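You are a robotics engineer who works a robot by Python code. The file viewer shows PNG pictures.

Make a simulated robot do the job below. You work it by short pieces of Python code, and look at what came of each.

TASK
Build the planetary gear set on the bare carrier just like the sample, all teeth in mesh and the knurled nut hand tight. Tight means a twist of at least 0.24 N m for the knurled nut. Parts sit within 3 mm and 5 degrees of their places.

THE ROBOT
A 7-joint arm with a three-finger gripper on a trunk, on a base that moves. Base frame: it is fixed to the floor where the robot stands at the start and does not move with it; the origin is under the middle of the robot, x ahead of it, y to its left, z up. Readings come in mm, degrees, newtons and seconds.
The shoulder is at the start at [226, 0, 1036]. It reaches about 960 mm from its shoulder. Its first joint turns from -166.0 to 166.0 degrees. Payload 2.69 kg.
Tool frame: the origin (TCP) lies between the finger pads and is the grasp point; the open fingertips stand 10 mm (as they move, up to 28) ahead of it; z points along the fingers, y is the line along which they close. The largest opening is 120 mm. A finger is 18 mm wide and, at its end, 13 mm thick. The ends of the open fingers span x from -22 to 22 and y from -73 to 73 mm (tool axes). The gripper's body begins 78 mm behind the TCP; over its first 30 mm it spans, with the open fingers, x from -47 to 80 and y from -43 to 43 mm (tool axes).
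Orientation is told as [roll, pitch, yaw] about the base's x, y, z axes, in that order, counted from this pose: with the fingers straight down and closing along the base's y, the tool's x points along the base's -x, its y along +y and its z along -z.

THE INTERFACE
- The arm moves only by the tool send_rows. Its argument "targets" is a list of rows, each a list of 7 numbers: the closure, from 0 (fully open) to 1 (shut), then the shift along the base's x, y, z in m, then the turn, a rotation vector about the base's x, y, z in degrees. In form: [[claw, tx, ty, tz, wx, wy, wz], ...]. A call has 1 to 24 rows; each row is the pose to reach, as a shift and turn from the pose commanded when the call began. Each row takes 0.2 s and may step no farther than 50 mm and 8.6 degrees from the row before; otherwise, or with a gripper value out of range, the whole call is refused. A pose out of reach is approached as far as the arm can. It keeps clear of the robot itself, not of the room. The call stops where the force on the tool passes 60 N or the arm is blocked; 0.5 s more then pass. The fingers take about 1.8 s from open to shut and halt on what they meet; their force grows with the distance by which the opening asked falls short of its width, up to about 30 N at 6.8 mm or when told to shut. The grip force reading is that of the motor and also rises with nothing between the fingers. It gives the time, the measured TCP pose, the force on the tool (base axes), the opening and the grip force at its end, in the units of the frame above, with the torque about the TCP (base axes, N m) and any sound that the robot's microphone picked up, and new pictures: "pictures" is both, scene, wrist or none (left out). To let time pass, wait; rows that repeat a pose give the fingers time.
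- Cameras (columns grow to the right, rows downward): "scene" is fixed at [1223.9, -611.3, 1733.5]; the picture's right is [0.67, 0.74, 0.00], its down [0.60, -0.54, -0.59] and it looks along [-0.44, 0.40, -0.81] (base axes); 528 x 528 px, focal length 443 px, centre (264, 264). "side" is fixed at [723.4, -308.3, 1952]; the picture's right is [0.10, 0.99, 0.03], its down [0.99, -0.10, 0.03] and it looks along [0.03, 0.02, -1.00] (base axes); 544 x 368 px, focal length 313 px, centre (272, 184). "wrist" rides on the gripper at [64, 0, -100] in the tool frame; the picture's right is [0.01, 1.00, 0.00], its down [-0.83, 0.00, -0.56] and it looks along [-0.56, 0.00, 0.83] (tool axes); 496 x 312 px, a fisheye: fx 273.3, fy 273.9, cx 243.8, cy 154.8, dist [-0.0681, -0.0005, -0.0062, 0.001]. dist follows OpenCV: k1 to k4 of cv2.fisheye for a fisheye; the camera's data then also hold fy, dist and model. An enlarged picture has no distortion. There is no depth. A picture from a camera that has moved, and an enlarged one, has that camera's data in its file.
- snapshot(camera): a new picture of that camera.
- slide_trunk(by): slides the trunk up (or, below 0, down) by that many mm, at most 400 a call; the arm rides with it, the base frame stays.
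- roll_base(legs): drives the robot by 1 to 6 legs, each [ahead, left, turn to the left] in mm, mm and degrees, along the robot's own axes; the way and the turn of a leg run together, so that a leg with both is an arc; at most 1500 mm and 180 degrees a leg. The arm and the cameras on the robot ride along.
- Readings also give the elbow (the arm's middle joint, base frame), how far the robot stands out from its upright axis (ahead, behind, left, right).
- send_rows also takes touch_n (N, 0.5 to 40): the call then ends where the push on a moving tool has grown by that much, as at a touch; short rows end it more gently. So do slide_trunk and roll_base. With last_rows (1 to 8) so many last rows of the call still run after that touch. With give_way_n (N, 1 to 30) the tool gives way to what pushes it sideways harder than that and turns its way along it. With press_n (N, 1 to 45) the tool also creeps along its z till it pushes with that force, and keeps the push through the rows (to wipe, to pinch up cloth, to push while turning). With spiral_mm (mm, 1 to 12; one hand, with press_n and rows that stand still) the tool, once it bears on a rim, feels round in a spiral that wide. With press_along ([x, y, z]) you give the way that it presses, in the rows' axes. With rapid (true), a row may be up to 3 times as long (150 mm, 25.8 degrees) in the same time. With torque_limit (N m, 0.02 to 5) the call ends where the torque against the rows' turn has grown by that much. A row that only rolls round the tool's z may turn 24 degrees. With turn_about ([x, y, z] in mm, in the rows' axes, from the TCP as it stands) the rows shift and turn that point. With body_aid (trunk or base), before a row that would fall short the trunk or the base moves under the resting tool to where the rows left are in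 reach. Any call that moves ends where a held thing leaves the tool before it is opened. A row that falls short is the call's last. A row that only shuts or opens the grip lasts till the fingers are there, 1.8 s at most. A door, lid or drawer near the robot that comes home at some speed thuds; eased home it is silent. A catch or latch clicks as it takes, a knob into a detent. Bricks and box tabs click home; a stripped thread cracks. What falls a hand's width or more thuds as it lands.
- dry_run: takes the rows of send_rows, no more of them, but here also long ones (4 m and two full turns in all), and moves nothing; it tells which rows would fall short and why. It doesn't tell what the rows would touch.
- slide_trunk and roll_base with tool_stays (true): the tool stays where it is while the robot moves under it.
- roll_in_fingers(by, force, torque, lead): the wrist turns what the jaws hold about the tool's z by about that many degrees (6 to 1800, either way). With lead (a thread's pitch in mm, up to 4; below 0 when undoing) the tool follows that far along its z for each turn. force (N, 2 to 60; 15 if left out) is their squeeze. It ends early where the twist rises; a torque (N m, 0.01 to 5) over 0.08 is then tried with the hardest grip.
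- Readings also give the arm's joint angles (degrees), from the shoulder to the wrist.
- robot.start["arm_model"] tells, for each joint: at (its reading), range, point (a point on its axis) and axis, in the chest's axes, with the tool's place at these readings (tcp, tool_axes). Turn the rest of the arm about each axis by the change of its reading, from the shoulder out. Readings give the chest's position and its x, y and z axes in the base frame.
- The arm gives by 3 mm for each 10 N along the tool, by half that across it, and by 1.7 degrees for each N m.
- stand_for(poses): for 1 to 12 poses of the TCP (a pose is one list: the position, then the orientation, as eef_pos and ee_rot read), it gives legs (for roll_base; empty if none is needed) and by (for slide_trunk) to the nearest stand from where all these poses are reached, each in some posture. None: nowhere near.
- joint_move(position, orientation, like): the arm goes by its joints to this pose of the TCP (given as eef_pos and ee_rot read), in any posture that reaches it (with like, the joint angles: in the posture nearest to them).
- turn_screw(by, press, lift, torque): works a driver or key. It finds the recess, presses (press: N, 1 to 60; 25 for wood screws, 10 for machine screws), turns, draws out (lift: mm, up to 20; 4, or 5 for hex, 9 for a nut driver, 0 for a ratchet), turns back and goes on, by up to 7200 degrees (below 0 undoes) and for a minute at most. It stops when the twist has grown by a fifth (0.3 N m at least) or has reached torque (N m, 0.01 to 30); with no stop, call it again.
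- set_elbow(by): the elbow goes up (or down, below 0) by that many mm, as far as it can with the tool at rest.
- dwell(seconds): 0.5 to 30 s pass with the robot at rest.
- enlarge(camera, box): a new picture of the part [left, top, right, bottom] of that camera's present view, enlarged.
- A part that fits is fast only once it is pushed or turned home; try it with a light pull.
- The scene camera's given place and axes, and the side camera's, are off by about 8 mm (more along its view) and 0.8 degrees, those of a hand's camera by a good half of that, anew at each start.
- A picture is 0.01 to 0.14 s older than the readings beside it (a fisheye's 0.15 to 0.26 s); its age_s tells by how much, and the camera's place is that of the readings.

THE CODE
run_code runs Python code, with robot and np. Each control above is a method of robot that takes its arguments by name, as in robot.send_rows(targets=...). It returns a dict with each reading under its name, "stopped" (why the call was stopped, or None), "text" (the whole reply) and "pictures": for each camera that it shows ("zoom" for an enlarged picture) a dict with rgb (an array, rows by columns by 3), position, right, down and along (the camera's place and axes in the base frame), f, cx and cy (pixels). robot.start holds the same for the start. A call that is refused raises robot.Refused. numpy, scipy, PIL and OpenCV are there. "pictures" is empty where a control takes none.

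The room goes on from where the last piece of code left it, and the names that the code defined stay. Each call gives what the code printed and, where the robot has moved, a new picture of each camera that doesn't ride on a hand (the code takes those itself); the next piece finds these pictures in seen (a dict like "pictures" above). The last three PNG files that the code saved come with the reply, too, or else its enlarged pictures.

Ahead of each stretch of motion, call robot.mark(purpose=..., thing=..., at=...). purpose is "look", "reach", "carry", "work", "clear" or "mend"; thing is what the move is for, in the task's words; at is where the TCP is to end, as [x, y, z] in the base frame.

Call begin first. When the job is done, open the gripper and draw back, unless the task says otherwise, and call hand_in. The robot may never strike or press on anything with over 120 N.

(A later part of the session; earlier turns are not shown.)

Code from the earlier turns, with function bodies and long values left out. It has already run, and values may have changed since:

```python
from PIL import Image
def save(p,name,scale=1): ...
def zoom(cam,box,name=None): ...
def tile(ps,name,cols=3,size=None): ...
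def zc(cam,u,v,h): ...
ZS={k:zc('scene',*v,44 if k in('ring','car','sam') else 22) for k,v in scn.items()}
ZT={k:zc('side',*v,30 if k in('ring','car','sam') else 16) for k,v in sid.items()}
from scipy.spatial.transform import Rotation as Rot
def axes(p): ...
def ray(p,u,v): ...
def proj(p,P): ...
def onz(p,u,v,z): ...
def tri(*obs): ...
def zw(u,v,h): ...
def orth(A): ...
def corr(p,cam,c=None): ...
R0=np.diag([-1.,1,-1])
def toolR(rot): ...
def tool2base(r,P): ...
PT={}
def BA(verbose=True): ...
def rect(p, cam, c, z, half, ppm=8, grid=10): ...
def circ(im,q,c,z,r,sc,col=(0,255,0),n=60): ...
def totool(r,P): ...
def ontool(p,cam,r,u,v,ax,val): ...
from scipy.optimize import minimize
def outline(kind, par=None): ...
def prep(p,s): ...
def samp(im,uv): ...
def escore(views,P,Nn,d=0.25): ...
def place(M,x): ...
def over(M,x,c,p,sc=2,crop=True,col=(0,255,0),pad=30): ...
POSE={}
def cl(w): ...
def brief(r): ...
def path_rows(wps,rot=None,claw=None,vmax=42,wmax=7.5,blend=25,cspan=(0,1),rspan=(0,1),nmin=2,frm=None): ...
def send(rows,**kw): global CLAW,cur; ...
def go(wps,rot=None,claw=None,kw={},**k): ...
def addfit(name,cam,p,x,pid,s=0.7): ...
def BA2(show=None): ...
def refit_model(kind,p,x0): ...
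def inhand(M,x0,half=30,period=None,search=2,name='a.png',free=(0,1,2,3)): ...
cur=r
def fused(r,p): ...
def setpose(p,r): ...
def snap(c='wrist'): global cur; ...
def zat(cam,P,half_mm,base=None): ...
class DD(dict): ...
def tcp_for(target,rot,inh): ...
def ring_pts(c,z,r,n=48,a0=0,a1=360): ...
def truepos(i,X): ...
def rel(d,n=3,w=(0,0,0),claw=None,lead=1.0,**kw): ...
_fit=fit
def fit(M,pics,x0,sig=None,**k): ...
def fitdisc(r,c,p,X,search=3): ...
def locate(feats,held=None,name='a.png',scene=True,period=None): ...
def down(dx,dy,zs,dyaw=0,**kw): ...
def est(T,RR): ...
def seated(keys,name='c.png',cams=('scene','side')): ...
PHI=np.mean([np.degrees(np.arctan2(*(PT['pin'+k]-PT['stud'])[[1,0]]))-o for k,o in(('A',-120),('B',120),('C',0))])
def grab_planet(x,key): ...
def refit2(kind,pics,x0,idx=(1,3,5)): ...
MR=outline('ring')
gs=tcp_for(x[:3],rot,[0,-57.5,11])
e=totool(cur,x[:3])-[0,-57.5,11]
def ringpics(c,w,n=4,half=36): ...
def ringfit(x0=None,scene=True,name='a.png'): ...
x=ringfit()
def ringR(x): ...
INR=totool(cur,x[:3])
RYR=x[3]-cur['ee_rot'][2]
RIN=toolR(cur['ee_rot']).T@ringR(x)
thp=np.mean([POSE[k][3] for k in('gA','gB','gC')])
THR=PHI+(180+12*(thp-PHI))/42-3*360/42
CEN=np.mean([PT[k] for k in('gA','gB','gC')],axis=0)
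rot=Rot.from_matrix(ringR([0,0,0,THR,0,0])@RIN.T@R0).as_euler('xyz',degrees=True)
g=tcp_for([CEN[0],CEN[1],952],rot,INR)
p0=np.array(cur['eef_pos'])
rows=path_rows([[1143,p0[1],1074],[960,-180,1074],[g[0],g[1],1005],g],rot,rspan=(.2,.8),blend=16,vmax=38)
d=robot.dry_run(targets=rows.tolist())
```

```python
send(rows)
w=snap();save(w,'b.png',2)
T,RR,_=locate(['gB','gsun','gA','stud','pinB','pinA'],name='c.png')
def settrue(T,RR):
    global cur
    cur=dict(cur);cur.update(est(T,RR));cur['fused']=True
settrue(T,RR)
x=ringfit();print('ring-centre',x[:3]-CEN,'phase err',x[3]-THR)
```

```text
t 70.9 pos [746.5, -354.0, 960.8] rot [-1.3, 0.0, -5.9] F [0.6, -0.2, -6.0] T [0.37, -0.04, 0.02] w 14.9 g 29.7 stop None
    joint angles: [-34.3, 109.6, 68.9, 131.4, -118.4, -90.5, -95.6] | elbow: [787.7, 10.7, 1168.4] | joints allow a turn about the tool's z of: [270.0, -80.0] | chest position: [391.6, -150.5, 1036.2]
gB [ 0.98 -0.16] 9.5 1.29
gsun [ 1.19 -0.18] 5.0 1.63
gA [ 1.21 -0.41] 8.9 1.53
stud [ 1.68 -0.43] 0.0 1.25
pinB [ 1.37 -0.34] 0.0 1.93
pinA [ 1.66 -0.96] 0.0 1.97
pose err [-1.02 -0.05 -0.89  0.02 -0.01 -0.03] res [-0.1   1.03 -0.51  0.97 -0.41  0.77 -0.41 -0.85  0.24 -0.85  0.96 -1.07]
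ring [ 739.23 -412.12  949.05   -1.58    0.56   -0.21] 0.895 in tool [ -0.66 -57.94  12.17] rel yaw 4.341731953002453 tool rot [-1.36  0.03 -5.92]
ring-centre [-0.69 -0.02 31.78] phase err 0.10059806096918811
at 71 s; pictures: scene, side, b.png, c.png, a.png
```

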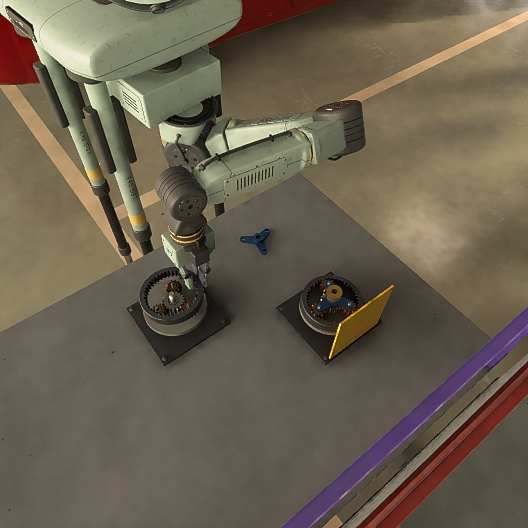

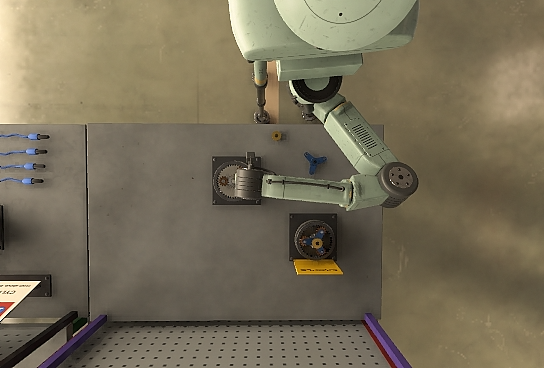

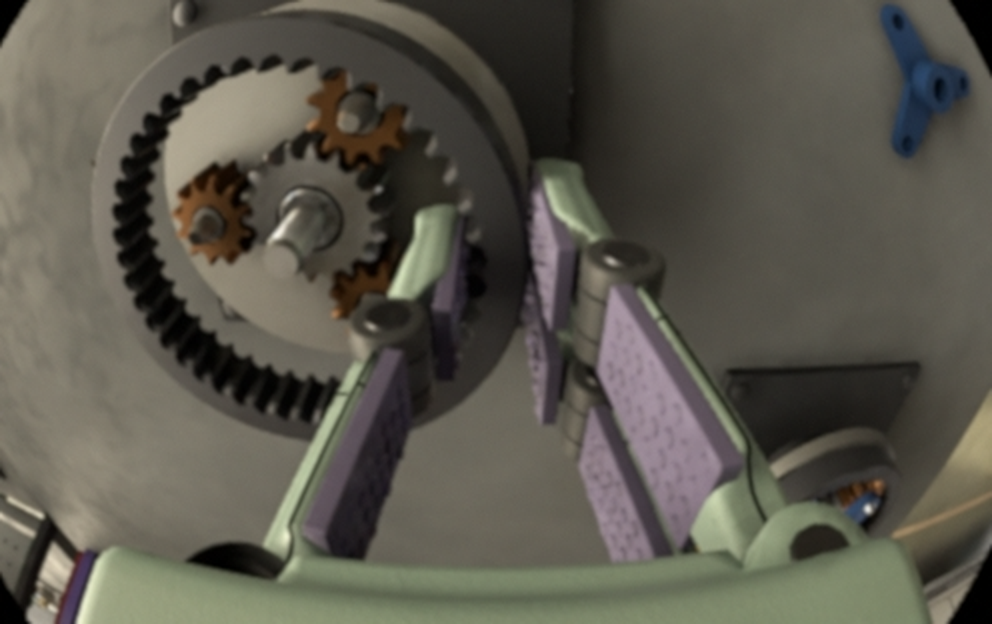

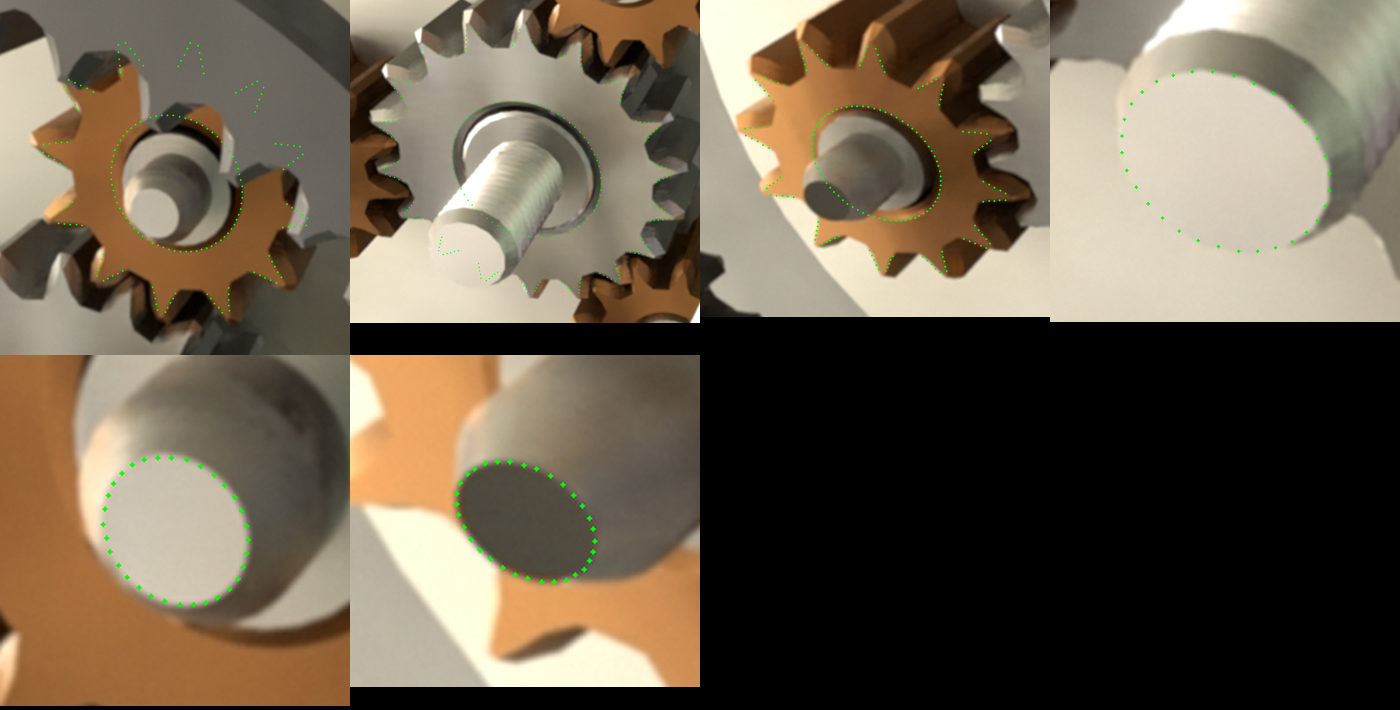

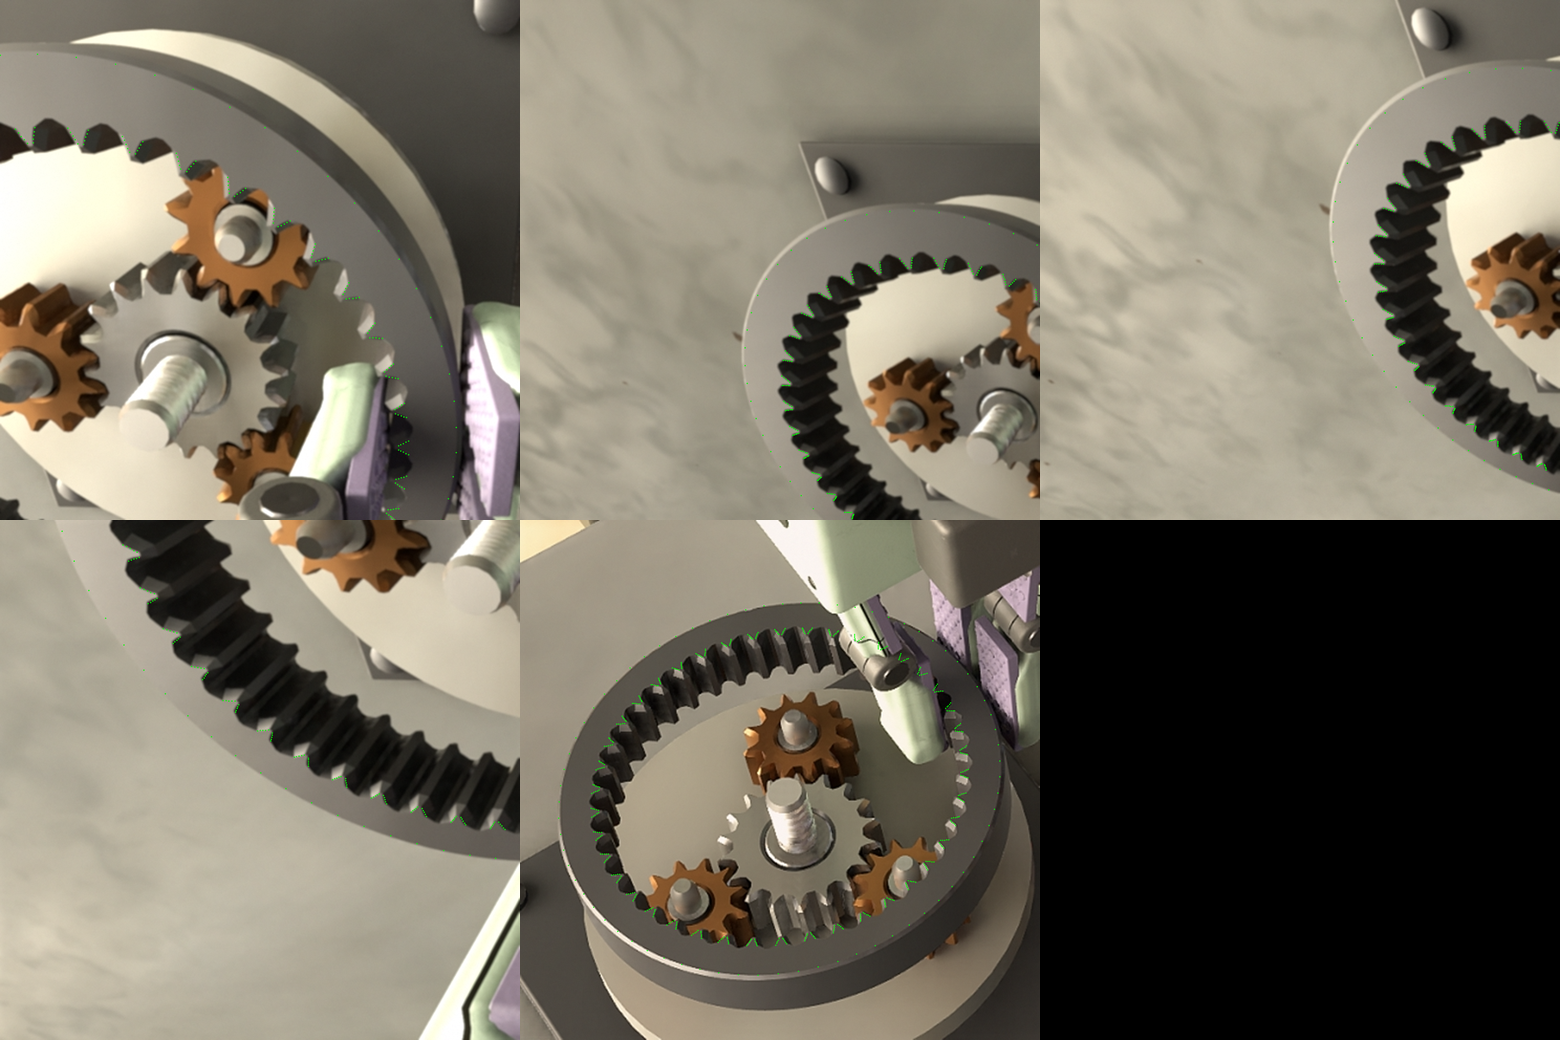

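```python
INR=totool(cur,x[:3]);RYR=x[3]-cur['ee_rot'][2]
rel([0.5,0,-8.5],3,w=(-0.5,0.2,-0.1),lead=.66,touch_n=5,turn_about=(x[:3]-cur['eef_pos']).tolist())
T,RR,_=locate(['gsun','gA','stud','pinB','pinA'],name='c.png');settrue(T,RR)
x=ringfit();print('ring-centre',x[:3]-CEN,'phase err',x[3]-THR)
```

```text
t 72.0 pos [745.9, -354.8, 953.1] rot [-2.0, 0.4, -6.2] F [0.9, 0.8, -7.1] T [0.38, 0.01, -0.01] w 14.9 g 30.0 stop None
    joint angles: [-34.6, 108.6, 69.8, 132.0, -117.2, -89.7, -95.1] | elbow: [788.9, 14.6, 1161.4] | joints allow a turn about the tool's z of: [270.0, -80.0] | chest position: [391.4, -150.6, 1036.2]
gsun [-0.66 -0.68] 5.0 1.75
gA [-0.75 -0.91] 9.0 1.54
stud [-0.15 -1.1 ] 0.0 1.27
pinB [-0.72 -0.9 ] 0.0 2.02
pinA [-0.27 -1.6 ] 0.0 1.73
pose err [ 0.79  0.55 -0.82  0.02 -0.02  0.  ] res [-0.92  0.93 -0.56  1.06 -0.12 -1.07  0.44  0.53  1.23 -0.86]
ring [ 740.91 -412.1   942.19   -1.95    0.1     0.17] 0.906 in tool [ -0.42 -57.98  11.81] rel yaw 4.295086984984911 tool rot [-2.03  0.36 -6.24]
ring-centre [ 1.   -0.   24.92] phase err -0.26834066602709195
at 72 s; pictures: scene, side, c.png, a.png
```

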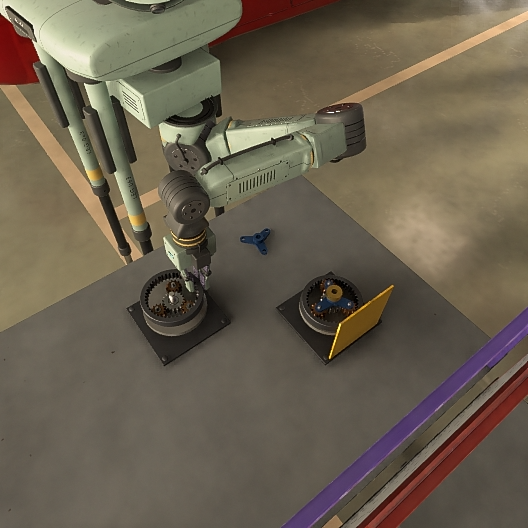

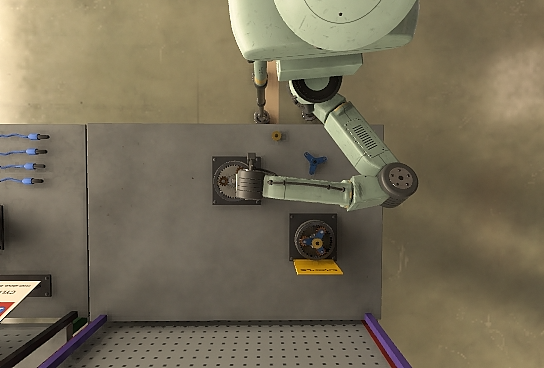

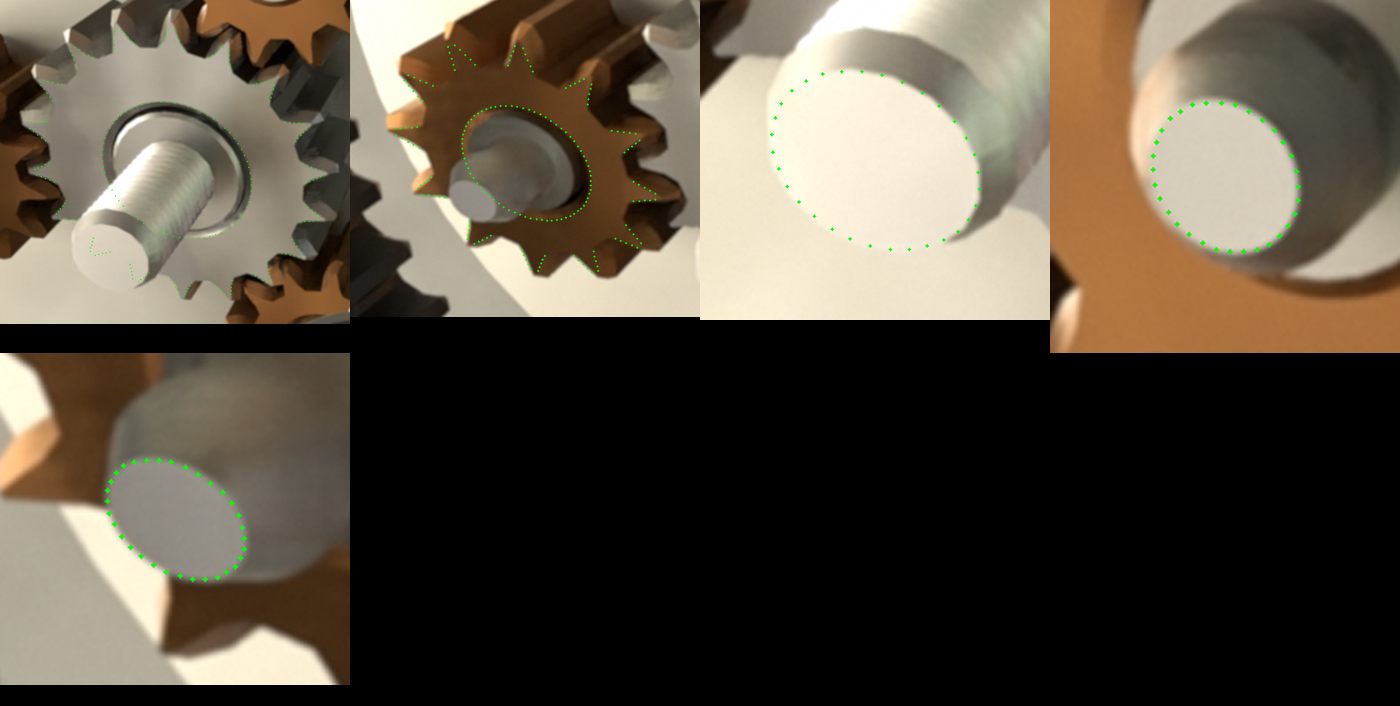

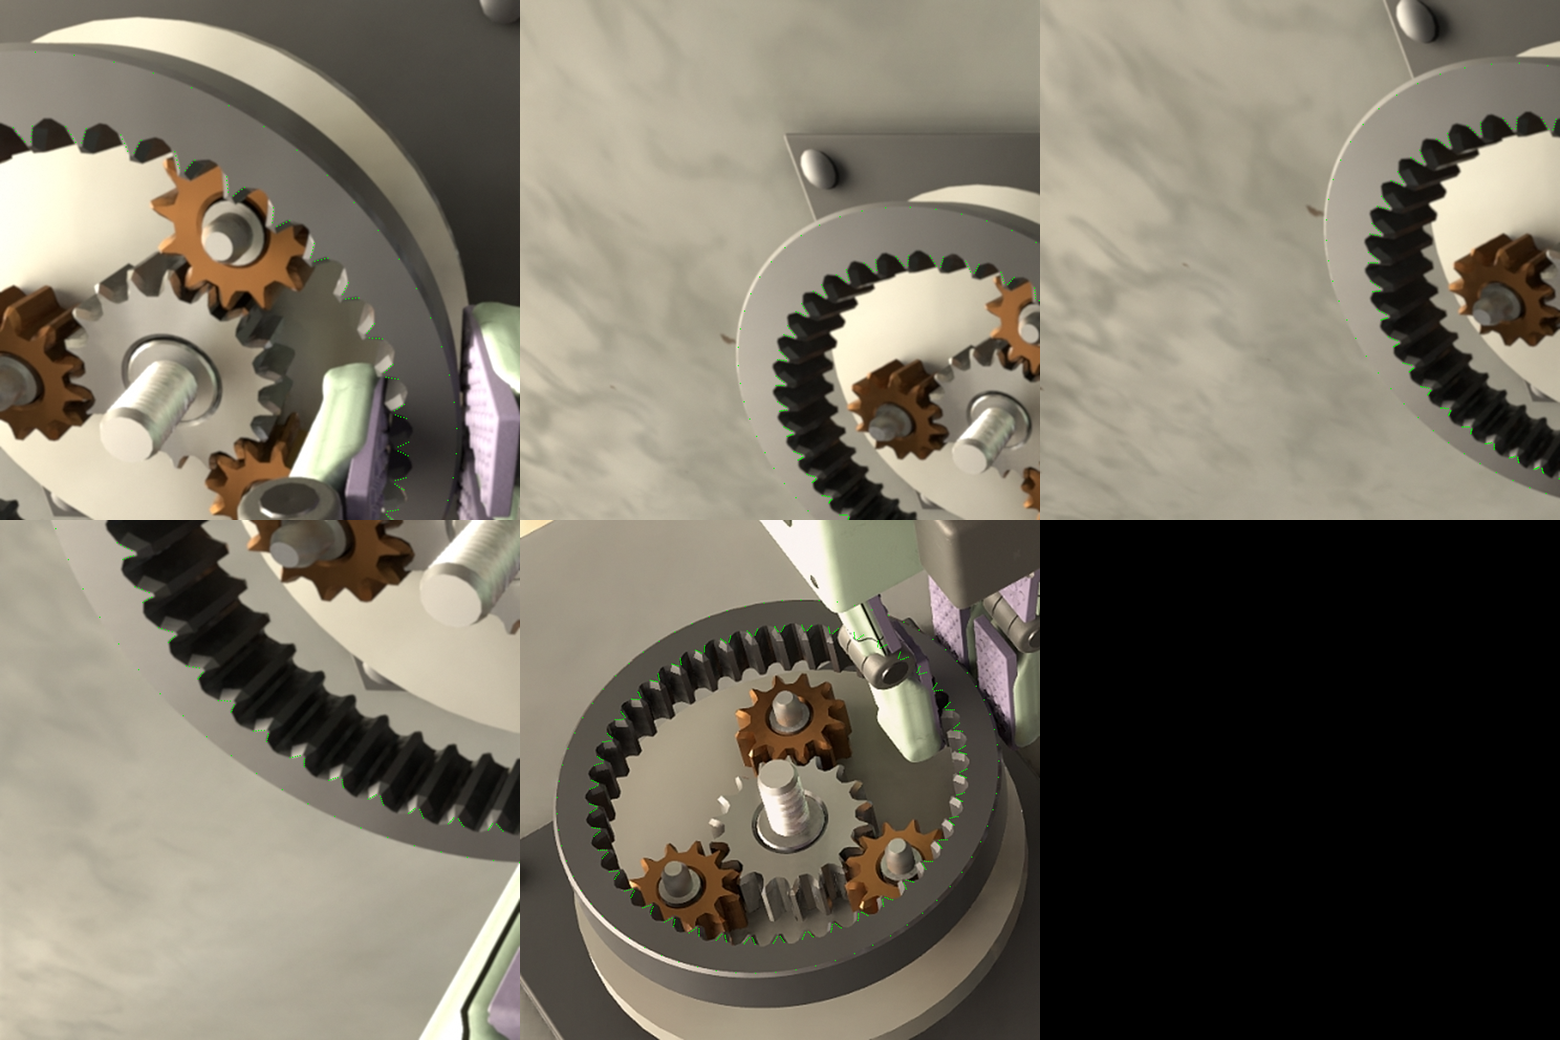

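```python
h=x[2]-917.25
down(-0.9,0,[2,4,6,8,10,13,16,19,h-3,h-1,h+1,h+2.5,h+4],dyaw=0.2,touch_n=8,turn_about=(x[:3]-cur['eef_pos']).tolist())
T,RR,_=locate(['gsun','gA','stud','pinB','pinA'],name='c.png');settrue(T,RR)
x=ringfit();print('ring-centre',x[:3]-CEN,'phase err',x[3]-THR)
```

```text
t 75.2 pos [745.2, -354.1, 928.5] rot [-2.0, 0.4, -6.2] F [-1.2, -0.3, -4.8] T [0.37, -0.08, 0.01] w 14.9 g 29.4 stop stopped in row 13: the force on the tool changed by as much as was asked; the commanded pose now lies on the row's line, as far along as the tool got
    joint angles: [-34.3, 107.0, 73.0, 133.9, -113.9, -87.8, -96.1] | elbow: [792.8, 13.0, 1150.5] | joints allow a turn about the tool's z of: [270.0, -80.0] | chest position: [391.5, -150.5, 1036.1] | stopped in row 13: the force on the tool changed by as much as was asked; the commanded pose now lies on the row's line, as far along as the tool got
gsun [ 0.18 -0.65] 5.0 1.85
gA [-0.44 -0.89] 6.4 1.97
stud [ 1.02 -1.33] 0.0 2.23
pinB [ 0.31 -0.9 ] 0.0 1.92
pinA [ 0.91 -1.72] 0.0 2.09
pose err [-0.    0.41 -0.98  0.01 -0.03  0.01] res [-0.9   1.3   0.12  2.85  0.18 -1.53  0.29 -0.22  0.43 -1.59]
ring [ 739.74 -413.18  915.36   -1.77   -0.28   -0.24] 0.873 in tool [ -1.11 -59.03  13.68] rel yaw 4.435141931860482 tool rot [-2.01  0.29 -6.2 ]
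ring-centre [-0.17 -1.08 -1.91] phase err -0.08788090400238491
at 75 s; pictures: scene, side, c.png, a.png
```

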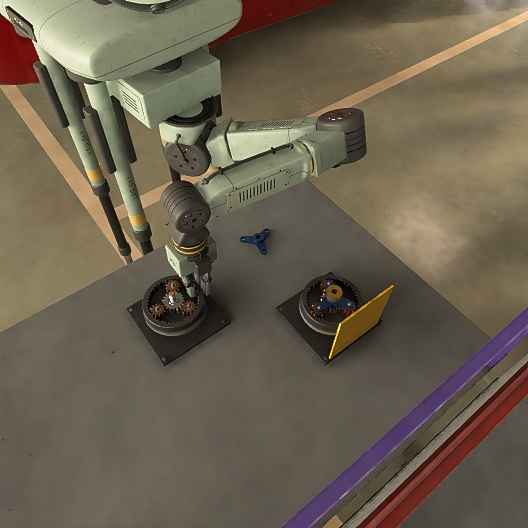

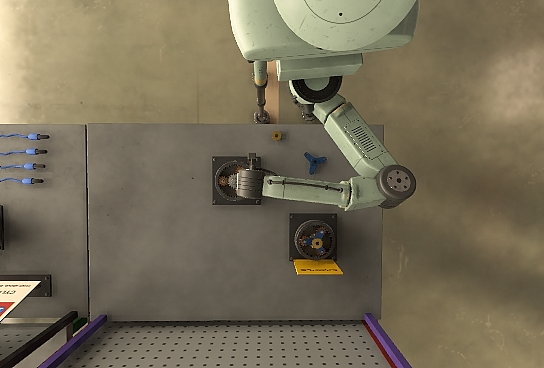

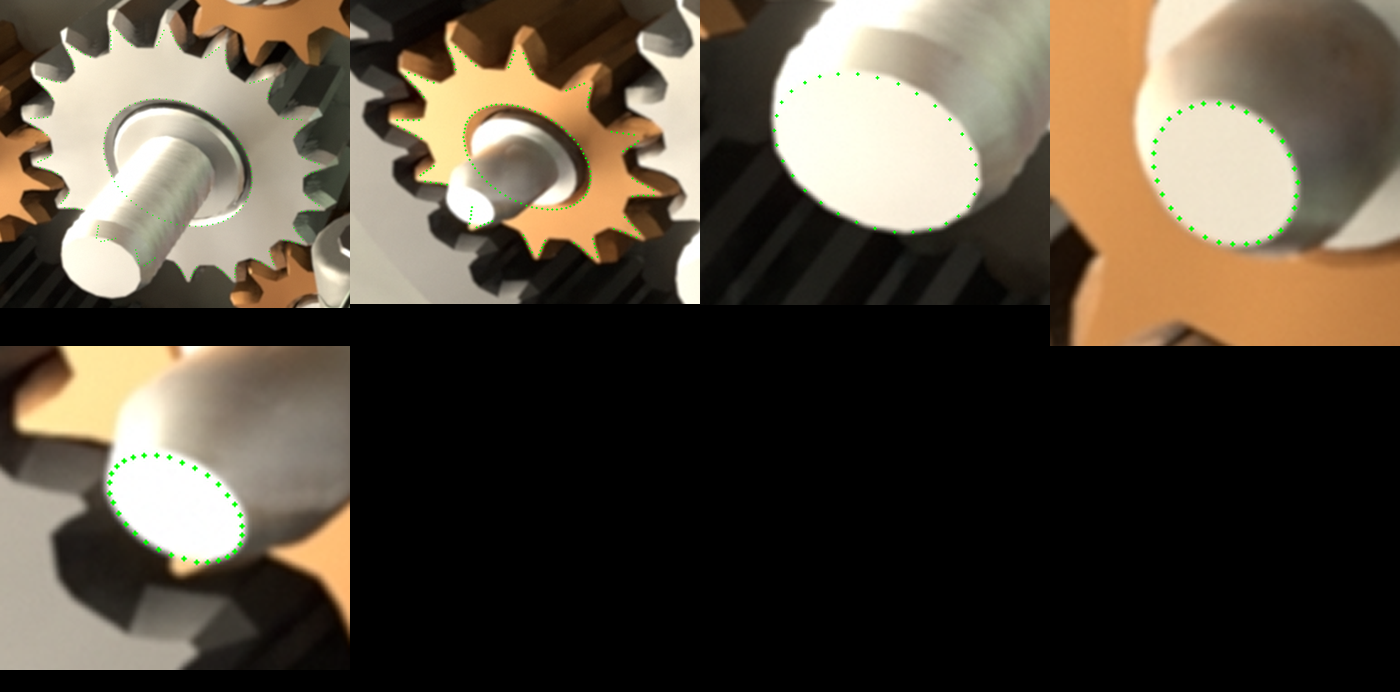

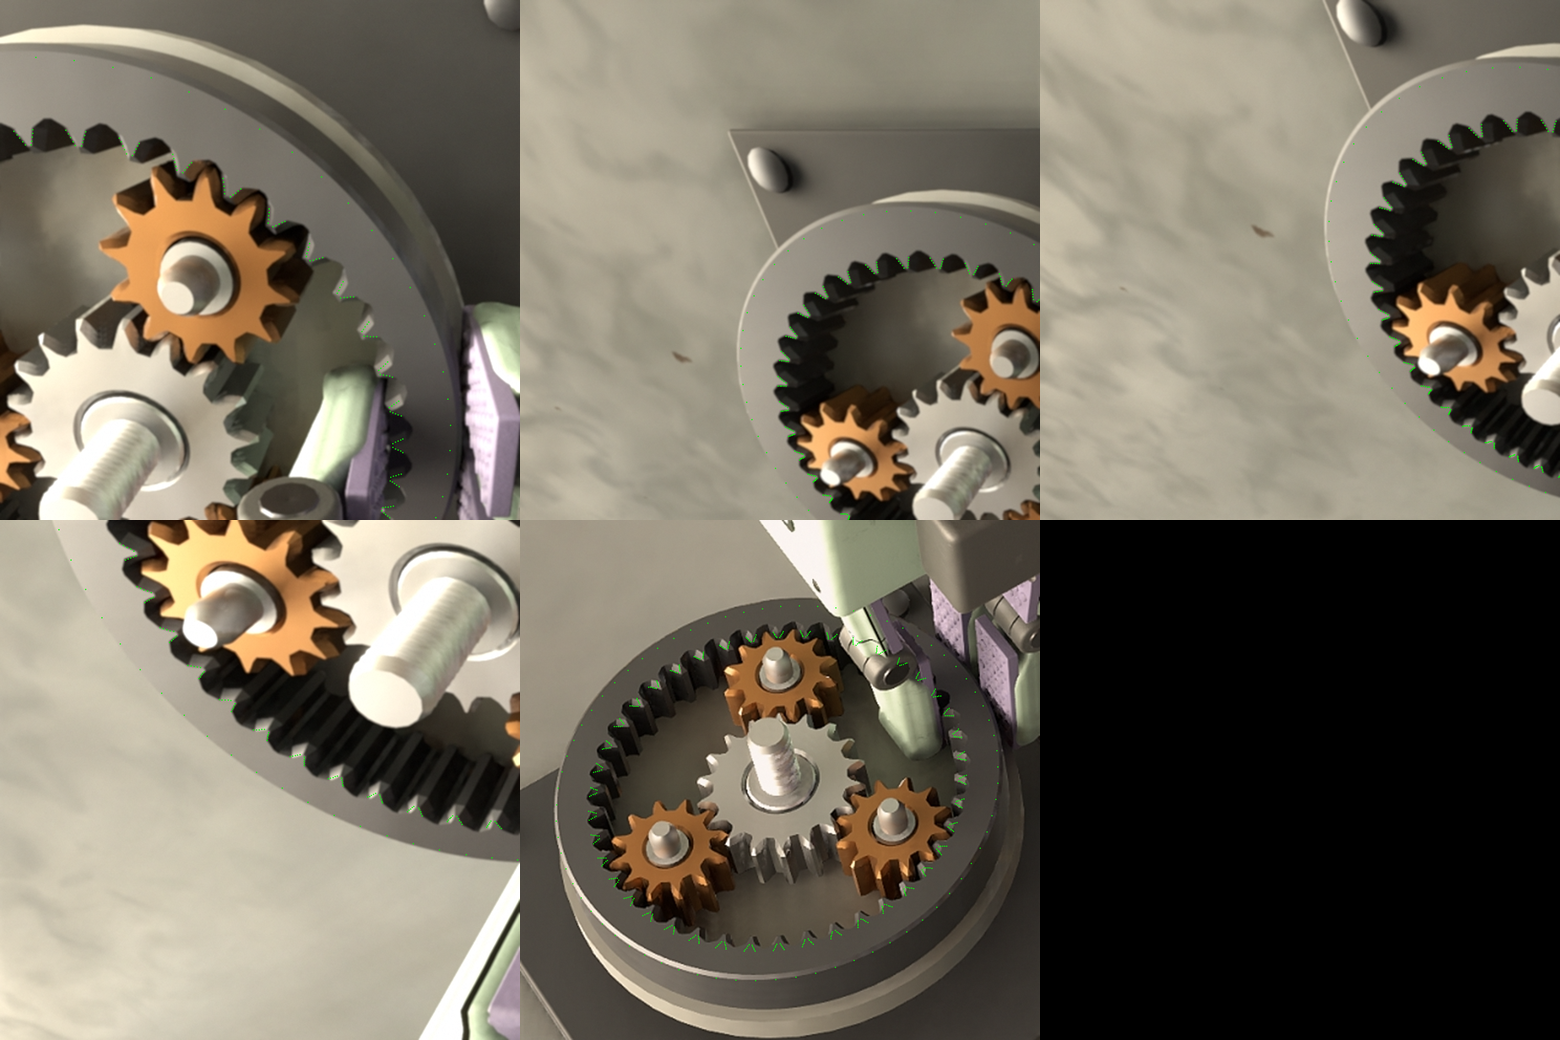

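```python
p0=np.array(cur['eef_pos'])
robot.mark(purpose='clear',thing='ring gear',at=[p0[0],p0[1],985])
send([[cl(23),0,0,0,0,0,0]])
go([[p0[0],p0[1],985]],[0,0,-10],cl(30),rspan=(.55,1),cspan=(.7,1),vmax=18,frm=est(T,RR))
ims=[];ps=[('scene',zat('scene',CEN,78))]
xr,s=fit(MR,ps,[*CEN,THR],search=1);print('ring',xr,xr[:3]-CEN,s)
Image.fromarray(over(MR,xr,*ps[0],crop=False)).save('a.png')
robot.mark(purpose='reach',thing='blue spider plate',at=[701.3,-133.8,883])
r=robot.roll_base(legs=[[701.3-cur['eef_pos'][0],-133.8-cur['eef_pos'][1],0]]);cur=r;brief(r);print(r['robot x, y, heading'])
w=snap();save(w,'b.png',2)
H11=dict(r=cur,w=zat('wrist',PT['spider'],52,w));save(H11['w'],'c.png',2)
```

```text
t 75.9 pos [746.0, -353.8, 929.2] rot [-1.9, 0.3, -5.7] F [-0.2, -0.1, 0.2] T [0.02, 0.0, -0.02] w 22.2 g 0.1 stop None
    mean force: [-0.14, 0.28, -1.56] | joint angles: [-34.3, 107.1, 73.0, 134.0, -114.0, -87.8, -96.7] | elbow: [789.8, 12.0, 1152.9] | joints allow a turn about the tool's z of: [270.0, -80.0] | chest position: [391.3, -150.3, 1036.3]
t 77.6 pos [745.1, -351.7, 987.6] rot [-0.1, -0.2, -9.9] F [0.4, -0.7, 0.3] T [0.0, -0.01, 0.02] w 28.3 g 0.0 stop None
    joint angles: [-33.0, 110.1, 65.6, 128.9, -120.8, -94.9, -91.9] | elbow: [788.6, 4.6, 1173.5] | joints allow a turn about the tool's z of: [270.0, -80.0] | chest position: [391.4, -150.4, 1036.3]
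ring [ 739.13 -412.02  917.27   -2.  ] [-0.79  0.08  0.  ] 1.4364793793352268
t 80.0 pos [702.1, -132.7, 987.4] rot [-0.1, -0.1, -10.0] F [-0.2, 0.2, -0.3] T [0.0, 0.02, 0.01] w 28.3 g 0.1 stop None
    joint angles: [-33.0, 110.1, 65.6, 128.9, -120.8, -94.9, -91.9] | elbow: [745.7, 222.2, 1174.6] | chest position: [348.8, 70.9, 1036.2]
[226.4, 76.3, -0.7]
at 80 s; pictures: scene, side, a.png, b.png, c.png
```

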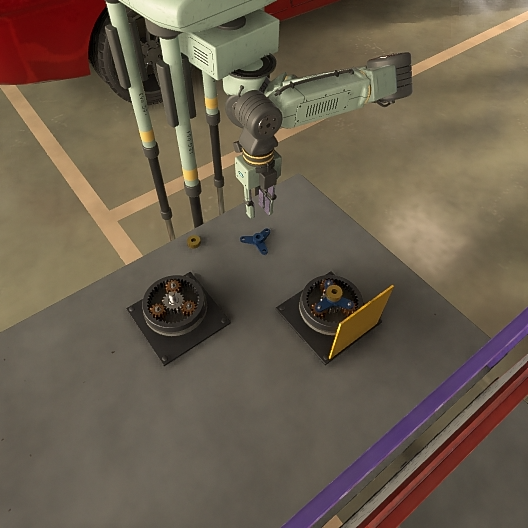

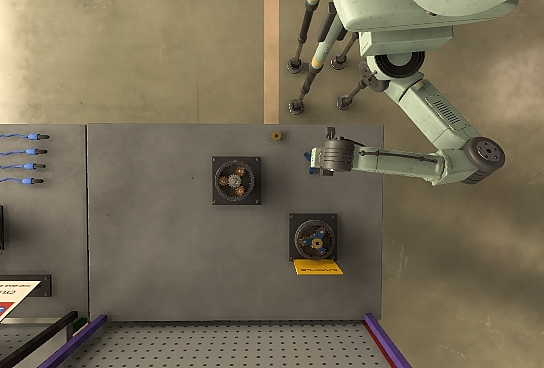

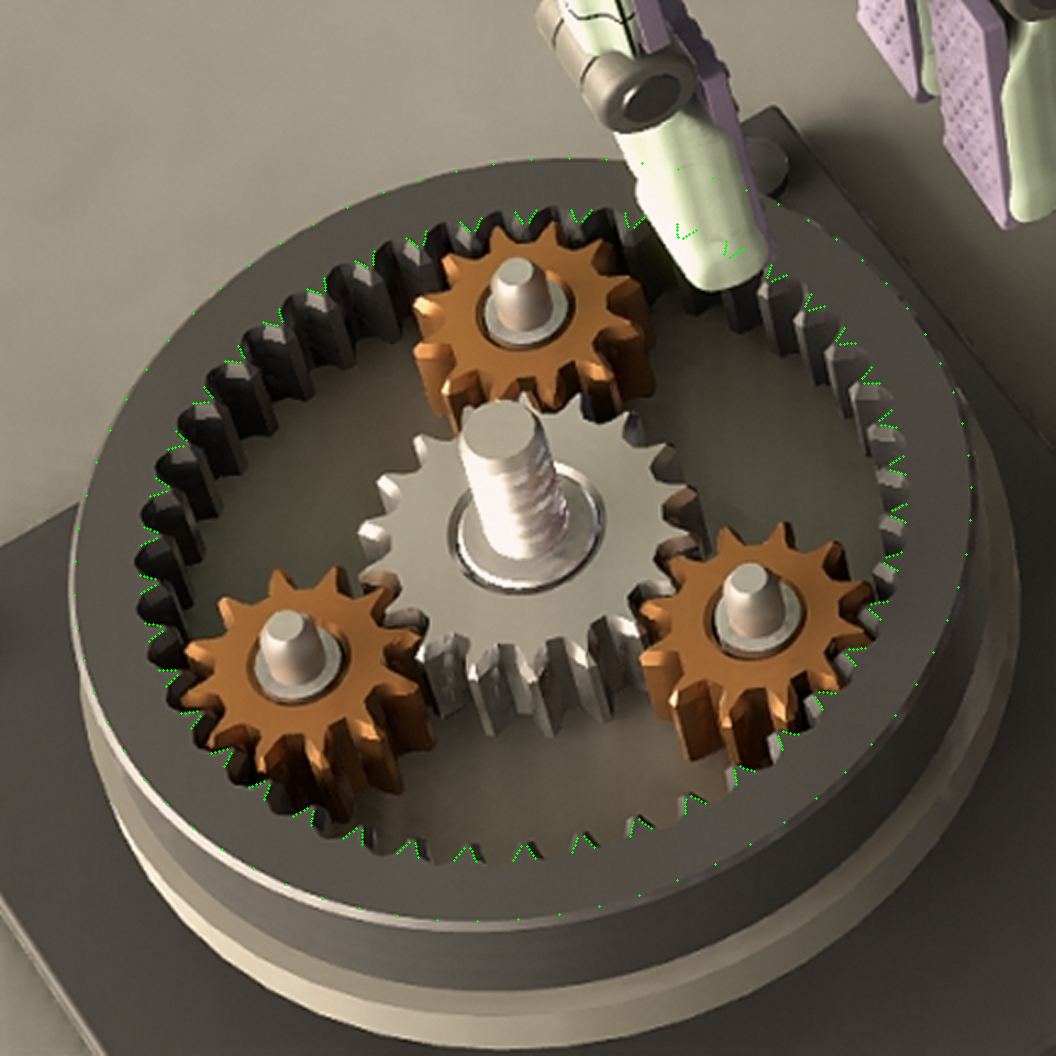

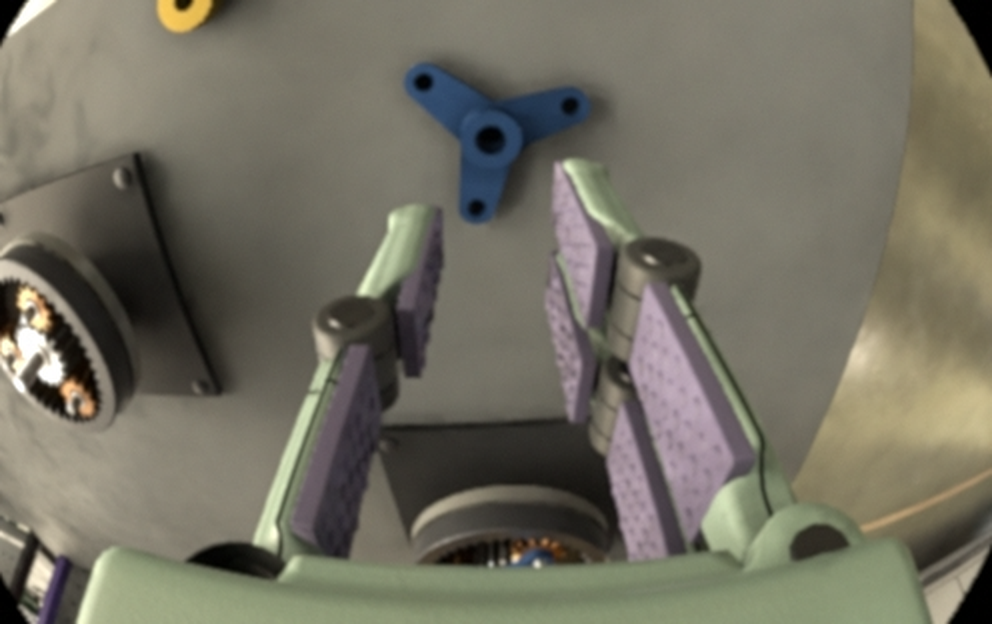

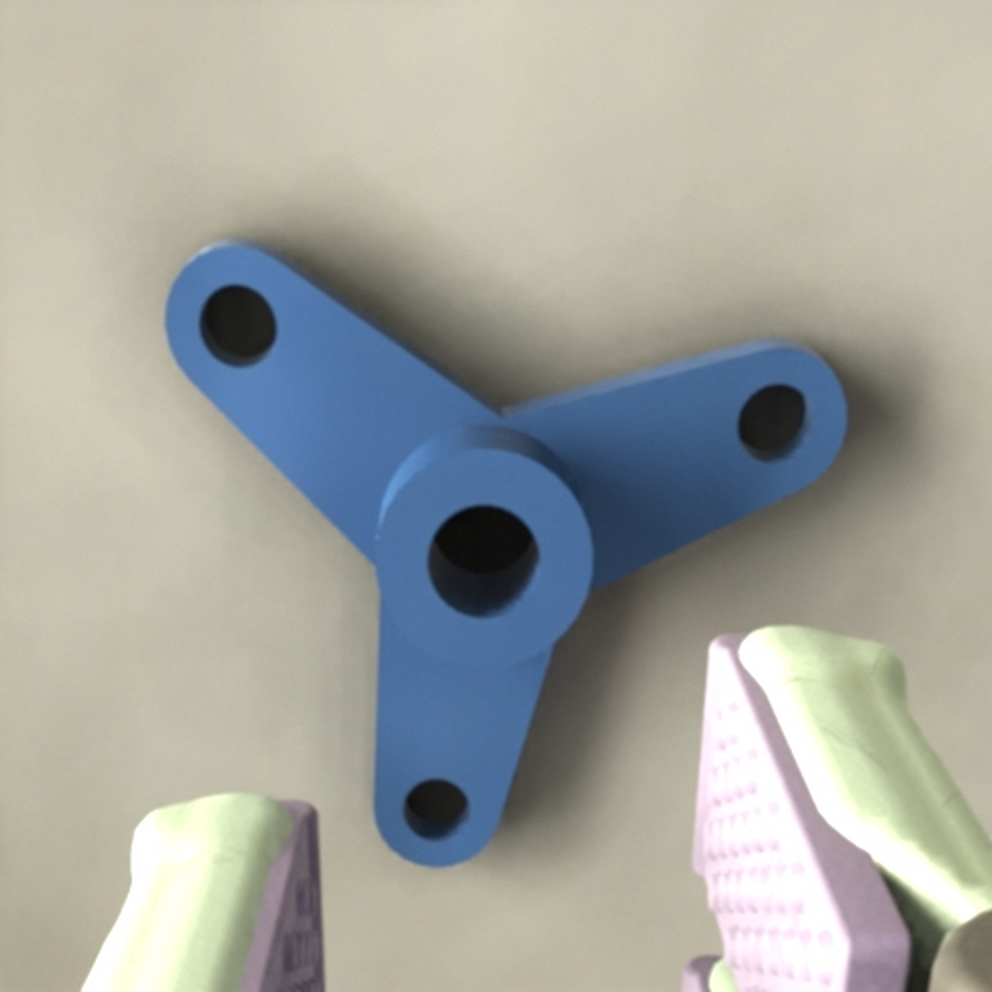

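```python
def spider_model(rb=6.6,ro=13,rh=4.4,re=8.5,h=12):
    L=[ring_pts([0,0],0,rb,40),ring_pts([0,0],0,ro,40)]
    for a in(0,120,240):
        c=37.5*np.array([np.cos(np.radians(a)),np.sin(np.radians(a))])
        L+=[ring_pts(c,-h,rh,28),ring_pts(c,-h,re,20,a-80,a+88)]
    return np.vstack([l[0] for l in L]),np.vstack([l[1] for l in L])
SP=np.array([6.6,13,4.4,8.5,12]);MSP=spider_model(*SP)
x,s=fit(MSP,[('wrist',H11['w'])],[*PT['spider'][:2],865.3,-19.2],search=2);print(x,s)
views=[(corr(H11['w'],'wrist'),prep(H11['w'],1))]
def f(v):
    y=x.copy();y[[0,1,3]]+=v[:3];return -escore(views,*place(spider_model(*(SP+np.r_[v[3:],0])),y),d=.2)
v=np.zeros(7)
for _ in range(2): v=minimize(f,v,method='Nelder-Mead',options=dict(initial_simplex=v+np.r_[np.zeros((1,7)),np.eye(7)*.2],xatol=.01,fatol=1e-5)).x
SP[:4]+=v[3:];print(SP);MSP=spider_model(*SP)
xf,s=fit(MSP,[('scene',ZS['spider']),('side',ZT['spider'])],x,free=(0,1,2,3),search=1);print('fixed cams',xf,s)
x,s=fit(MSP,[('wrist',H11['w'])],x);print(x,s)
rot=[0,0,x[3]];gs=tcp_for(x[:3],rot,[0,0.3,25])
go([gs],rot,cl(38),vmax=25,rspan=(0,.7),cspan=(0,.5))
w=snap();x,p=inhand(MSP,x,half=52,search=2.5)
```

```text
[ 701.93 -134.84  865.3   -19.08] 1.5457425470064265
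[ 6.5  13.12  4.34  8.68 12.  ]
fixed cams [ 701.37 -133.56  865.26  -19.15] 1.5023035670355038
[ 701.91 -134.85  865.3   -19.09] 1.5775477054191351
t 81.9 pos [701.6, -135.9, 888.9] rot [0.1, 0.2, -19.2] F [0.3, 0.2, -1.0] T [-0.03, 0.01, 0.01] w 39.2 g 0.2 stop None
    joint angles: [-31.3, 103.2, 78.5, 135.3, -107.5, -88.6, -86.2] | elbow: [766.1, 218.4, 1125.9] | joints allow a turn about the tool's z of: [260.0, -90.0] | chest position: [347.1, 71.3, 1035.3]
fit [ 702.07 -134.22  865.89  -19.09] 1.38 in tool [ 0.31  1.53 23.65] rel yaw 0.12
at 82 s; pictures: scene, side, a.png
```

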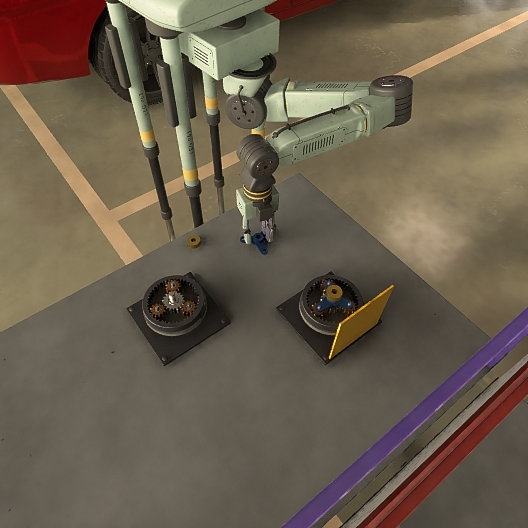

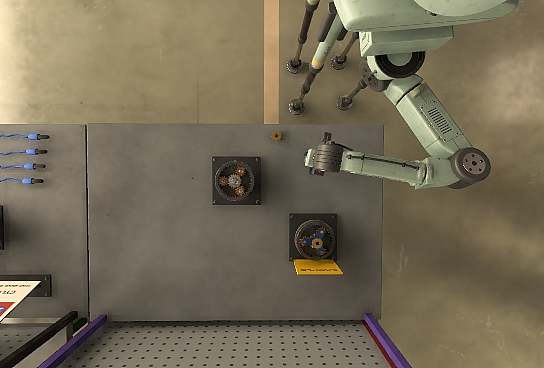

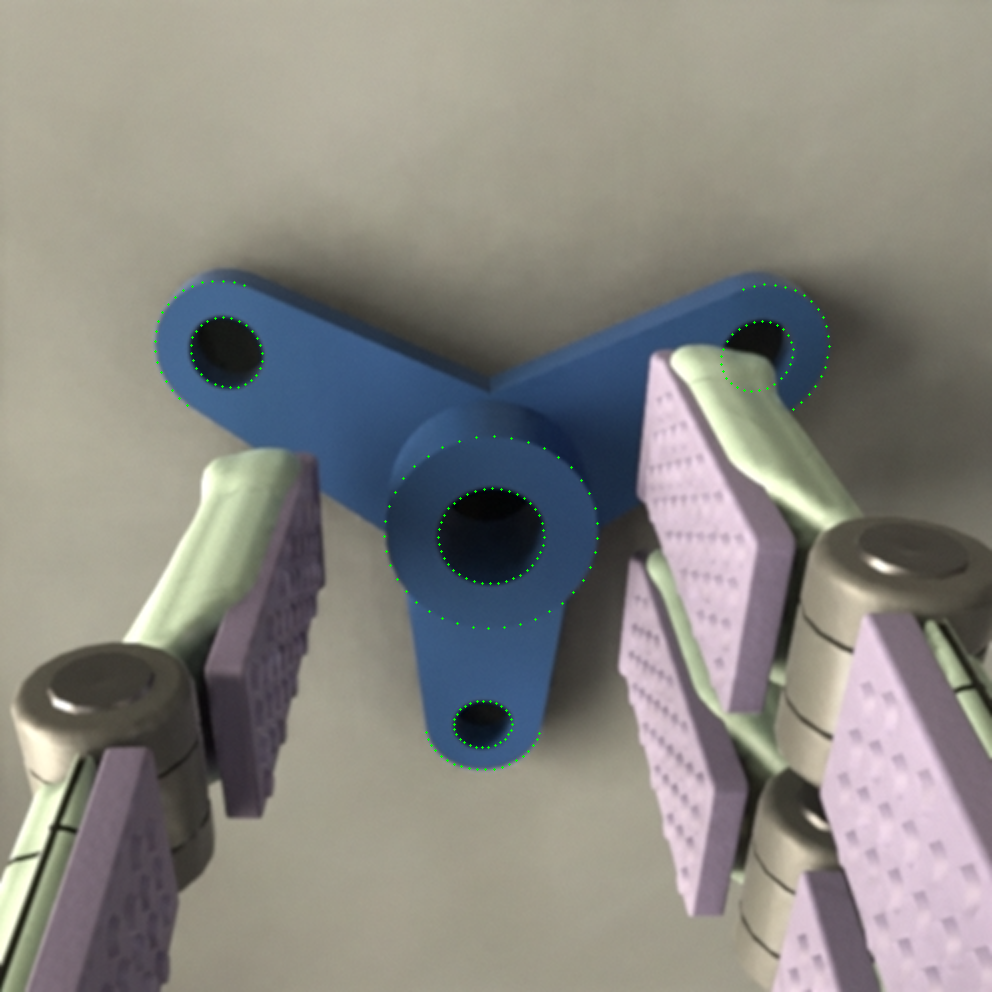

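```python
e=totool(cur,x[:3])-[0,0.3,18.6];d=toolR(cur['ee_rot'])@e/1000
send([[cl(36),*(d*.6),0,0,0],[cl(33),*d,0,0,0],[cl(30),*d,0,0,0],[1,*d,0,0,0]])
w=snap();x,p=inhand(MSP,x,half=52,search=1.5);INSP=totool(cur,x[:3]);RYSP=x[3]-cur['ee_rot'][2]
x6,s=fit(MSP,[('wrist',p)],[*x,0,0],free=range(6));print(x6,s,cur['ee_rot'])
```

```text
t 83.3 pos [702.9, -133.8, 885.6] rot [0.1, 0.2, -19.2] F [0.2, -0.3, 0.5] T [0.0, -0.01, -0.03] w 25.5 g 30.0 stop None
    mean force: [0.05, 0.03, 0.07] | joint angles: [-31.5, 102.8, 79.3, 135.6, -106.7, -88.4, -86.1] | elbow: [765.4, 220.8, 1121.8] | joints allow a turn about the tool's z of: [260.0, -90.0] | chest position: [347.1, 71.3, 1035.3]
fit [ 701.77 -133.44  866.67  -19.07] 1.42 in tool [ 1.02  0.11 18.06] rel yaw 0.17
[ 701.78 -133.43  866.7   -19.08   -0.03    0.14] 1.4199255148548804 [  0.1    0.22 -19.24]
at 83 s; pictures: scene, side, a.png
```

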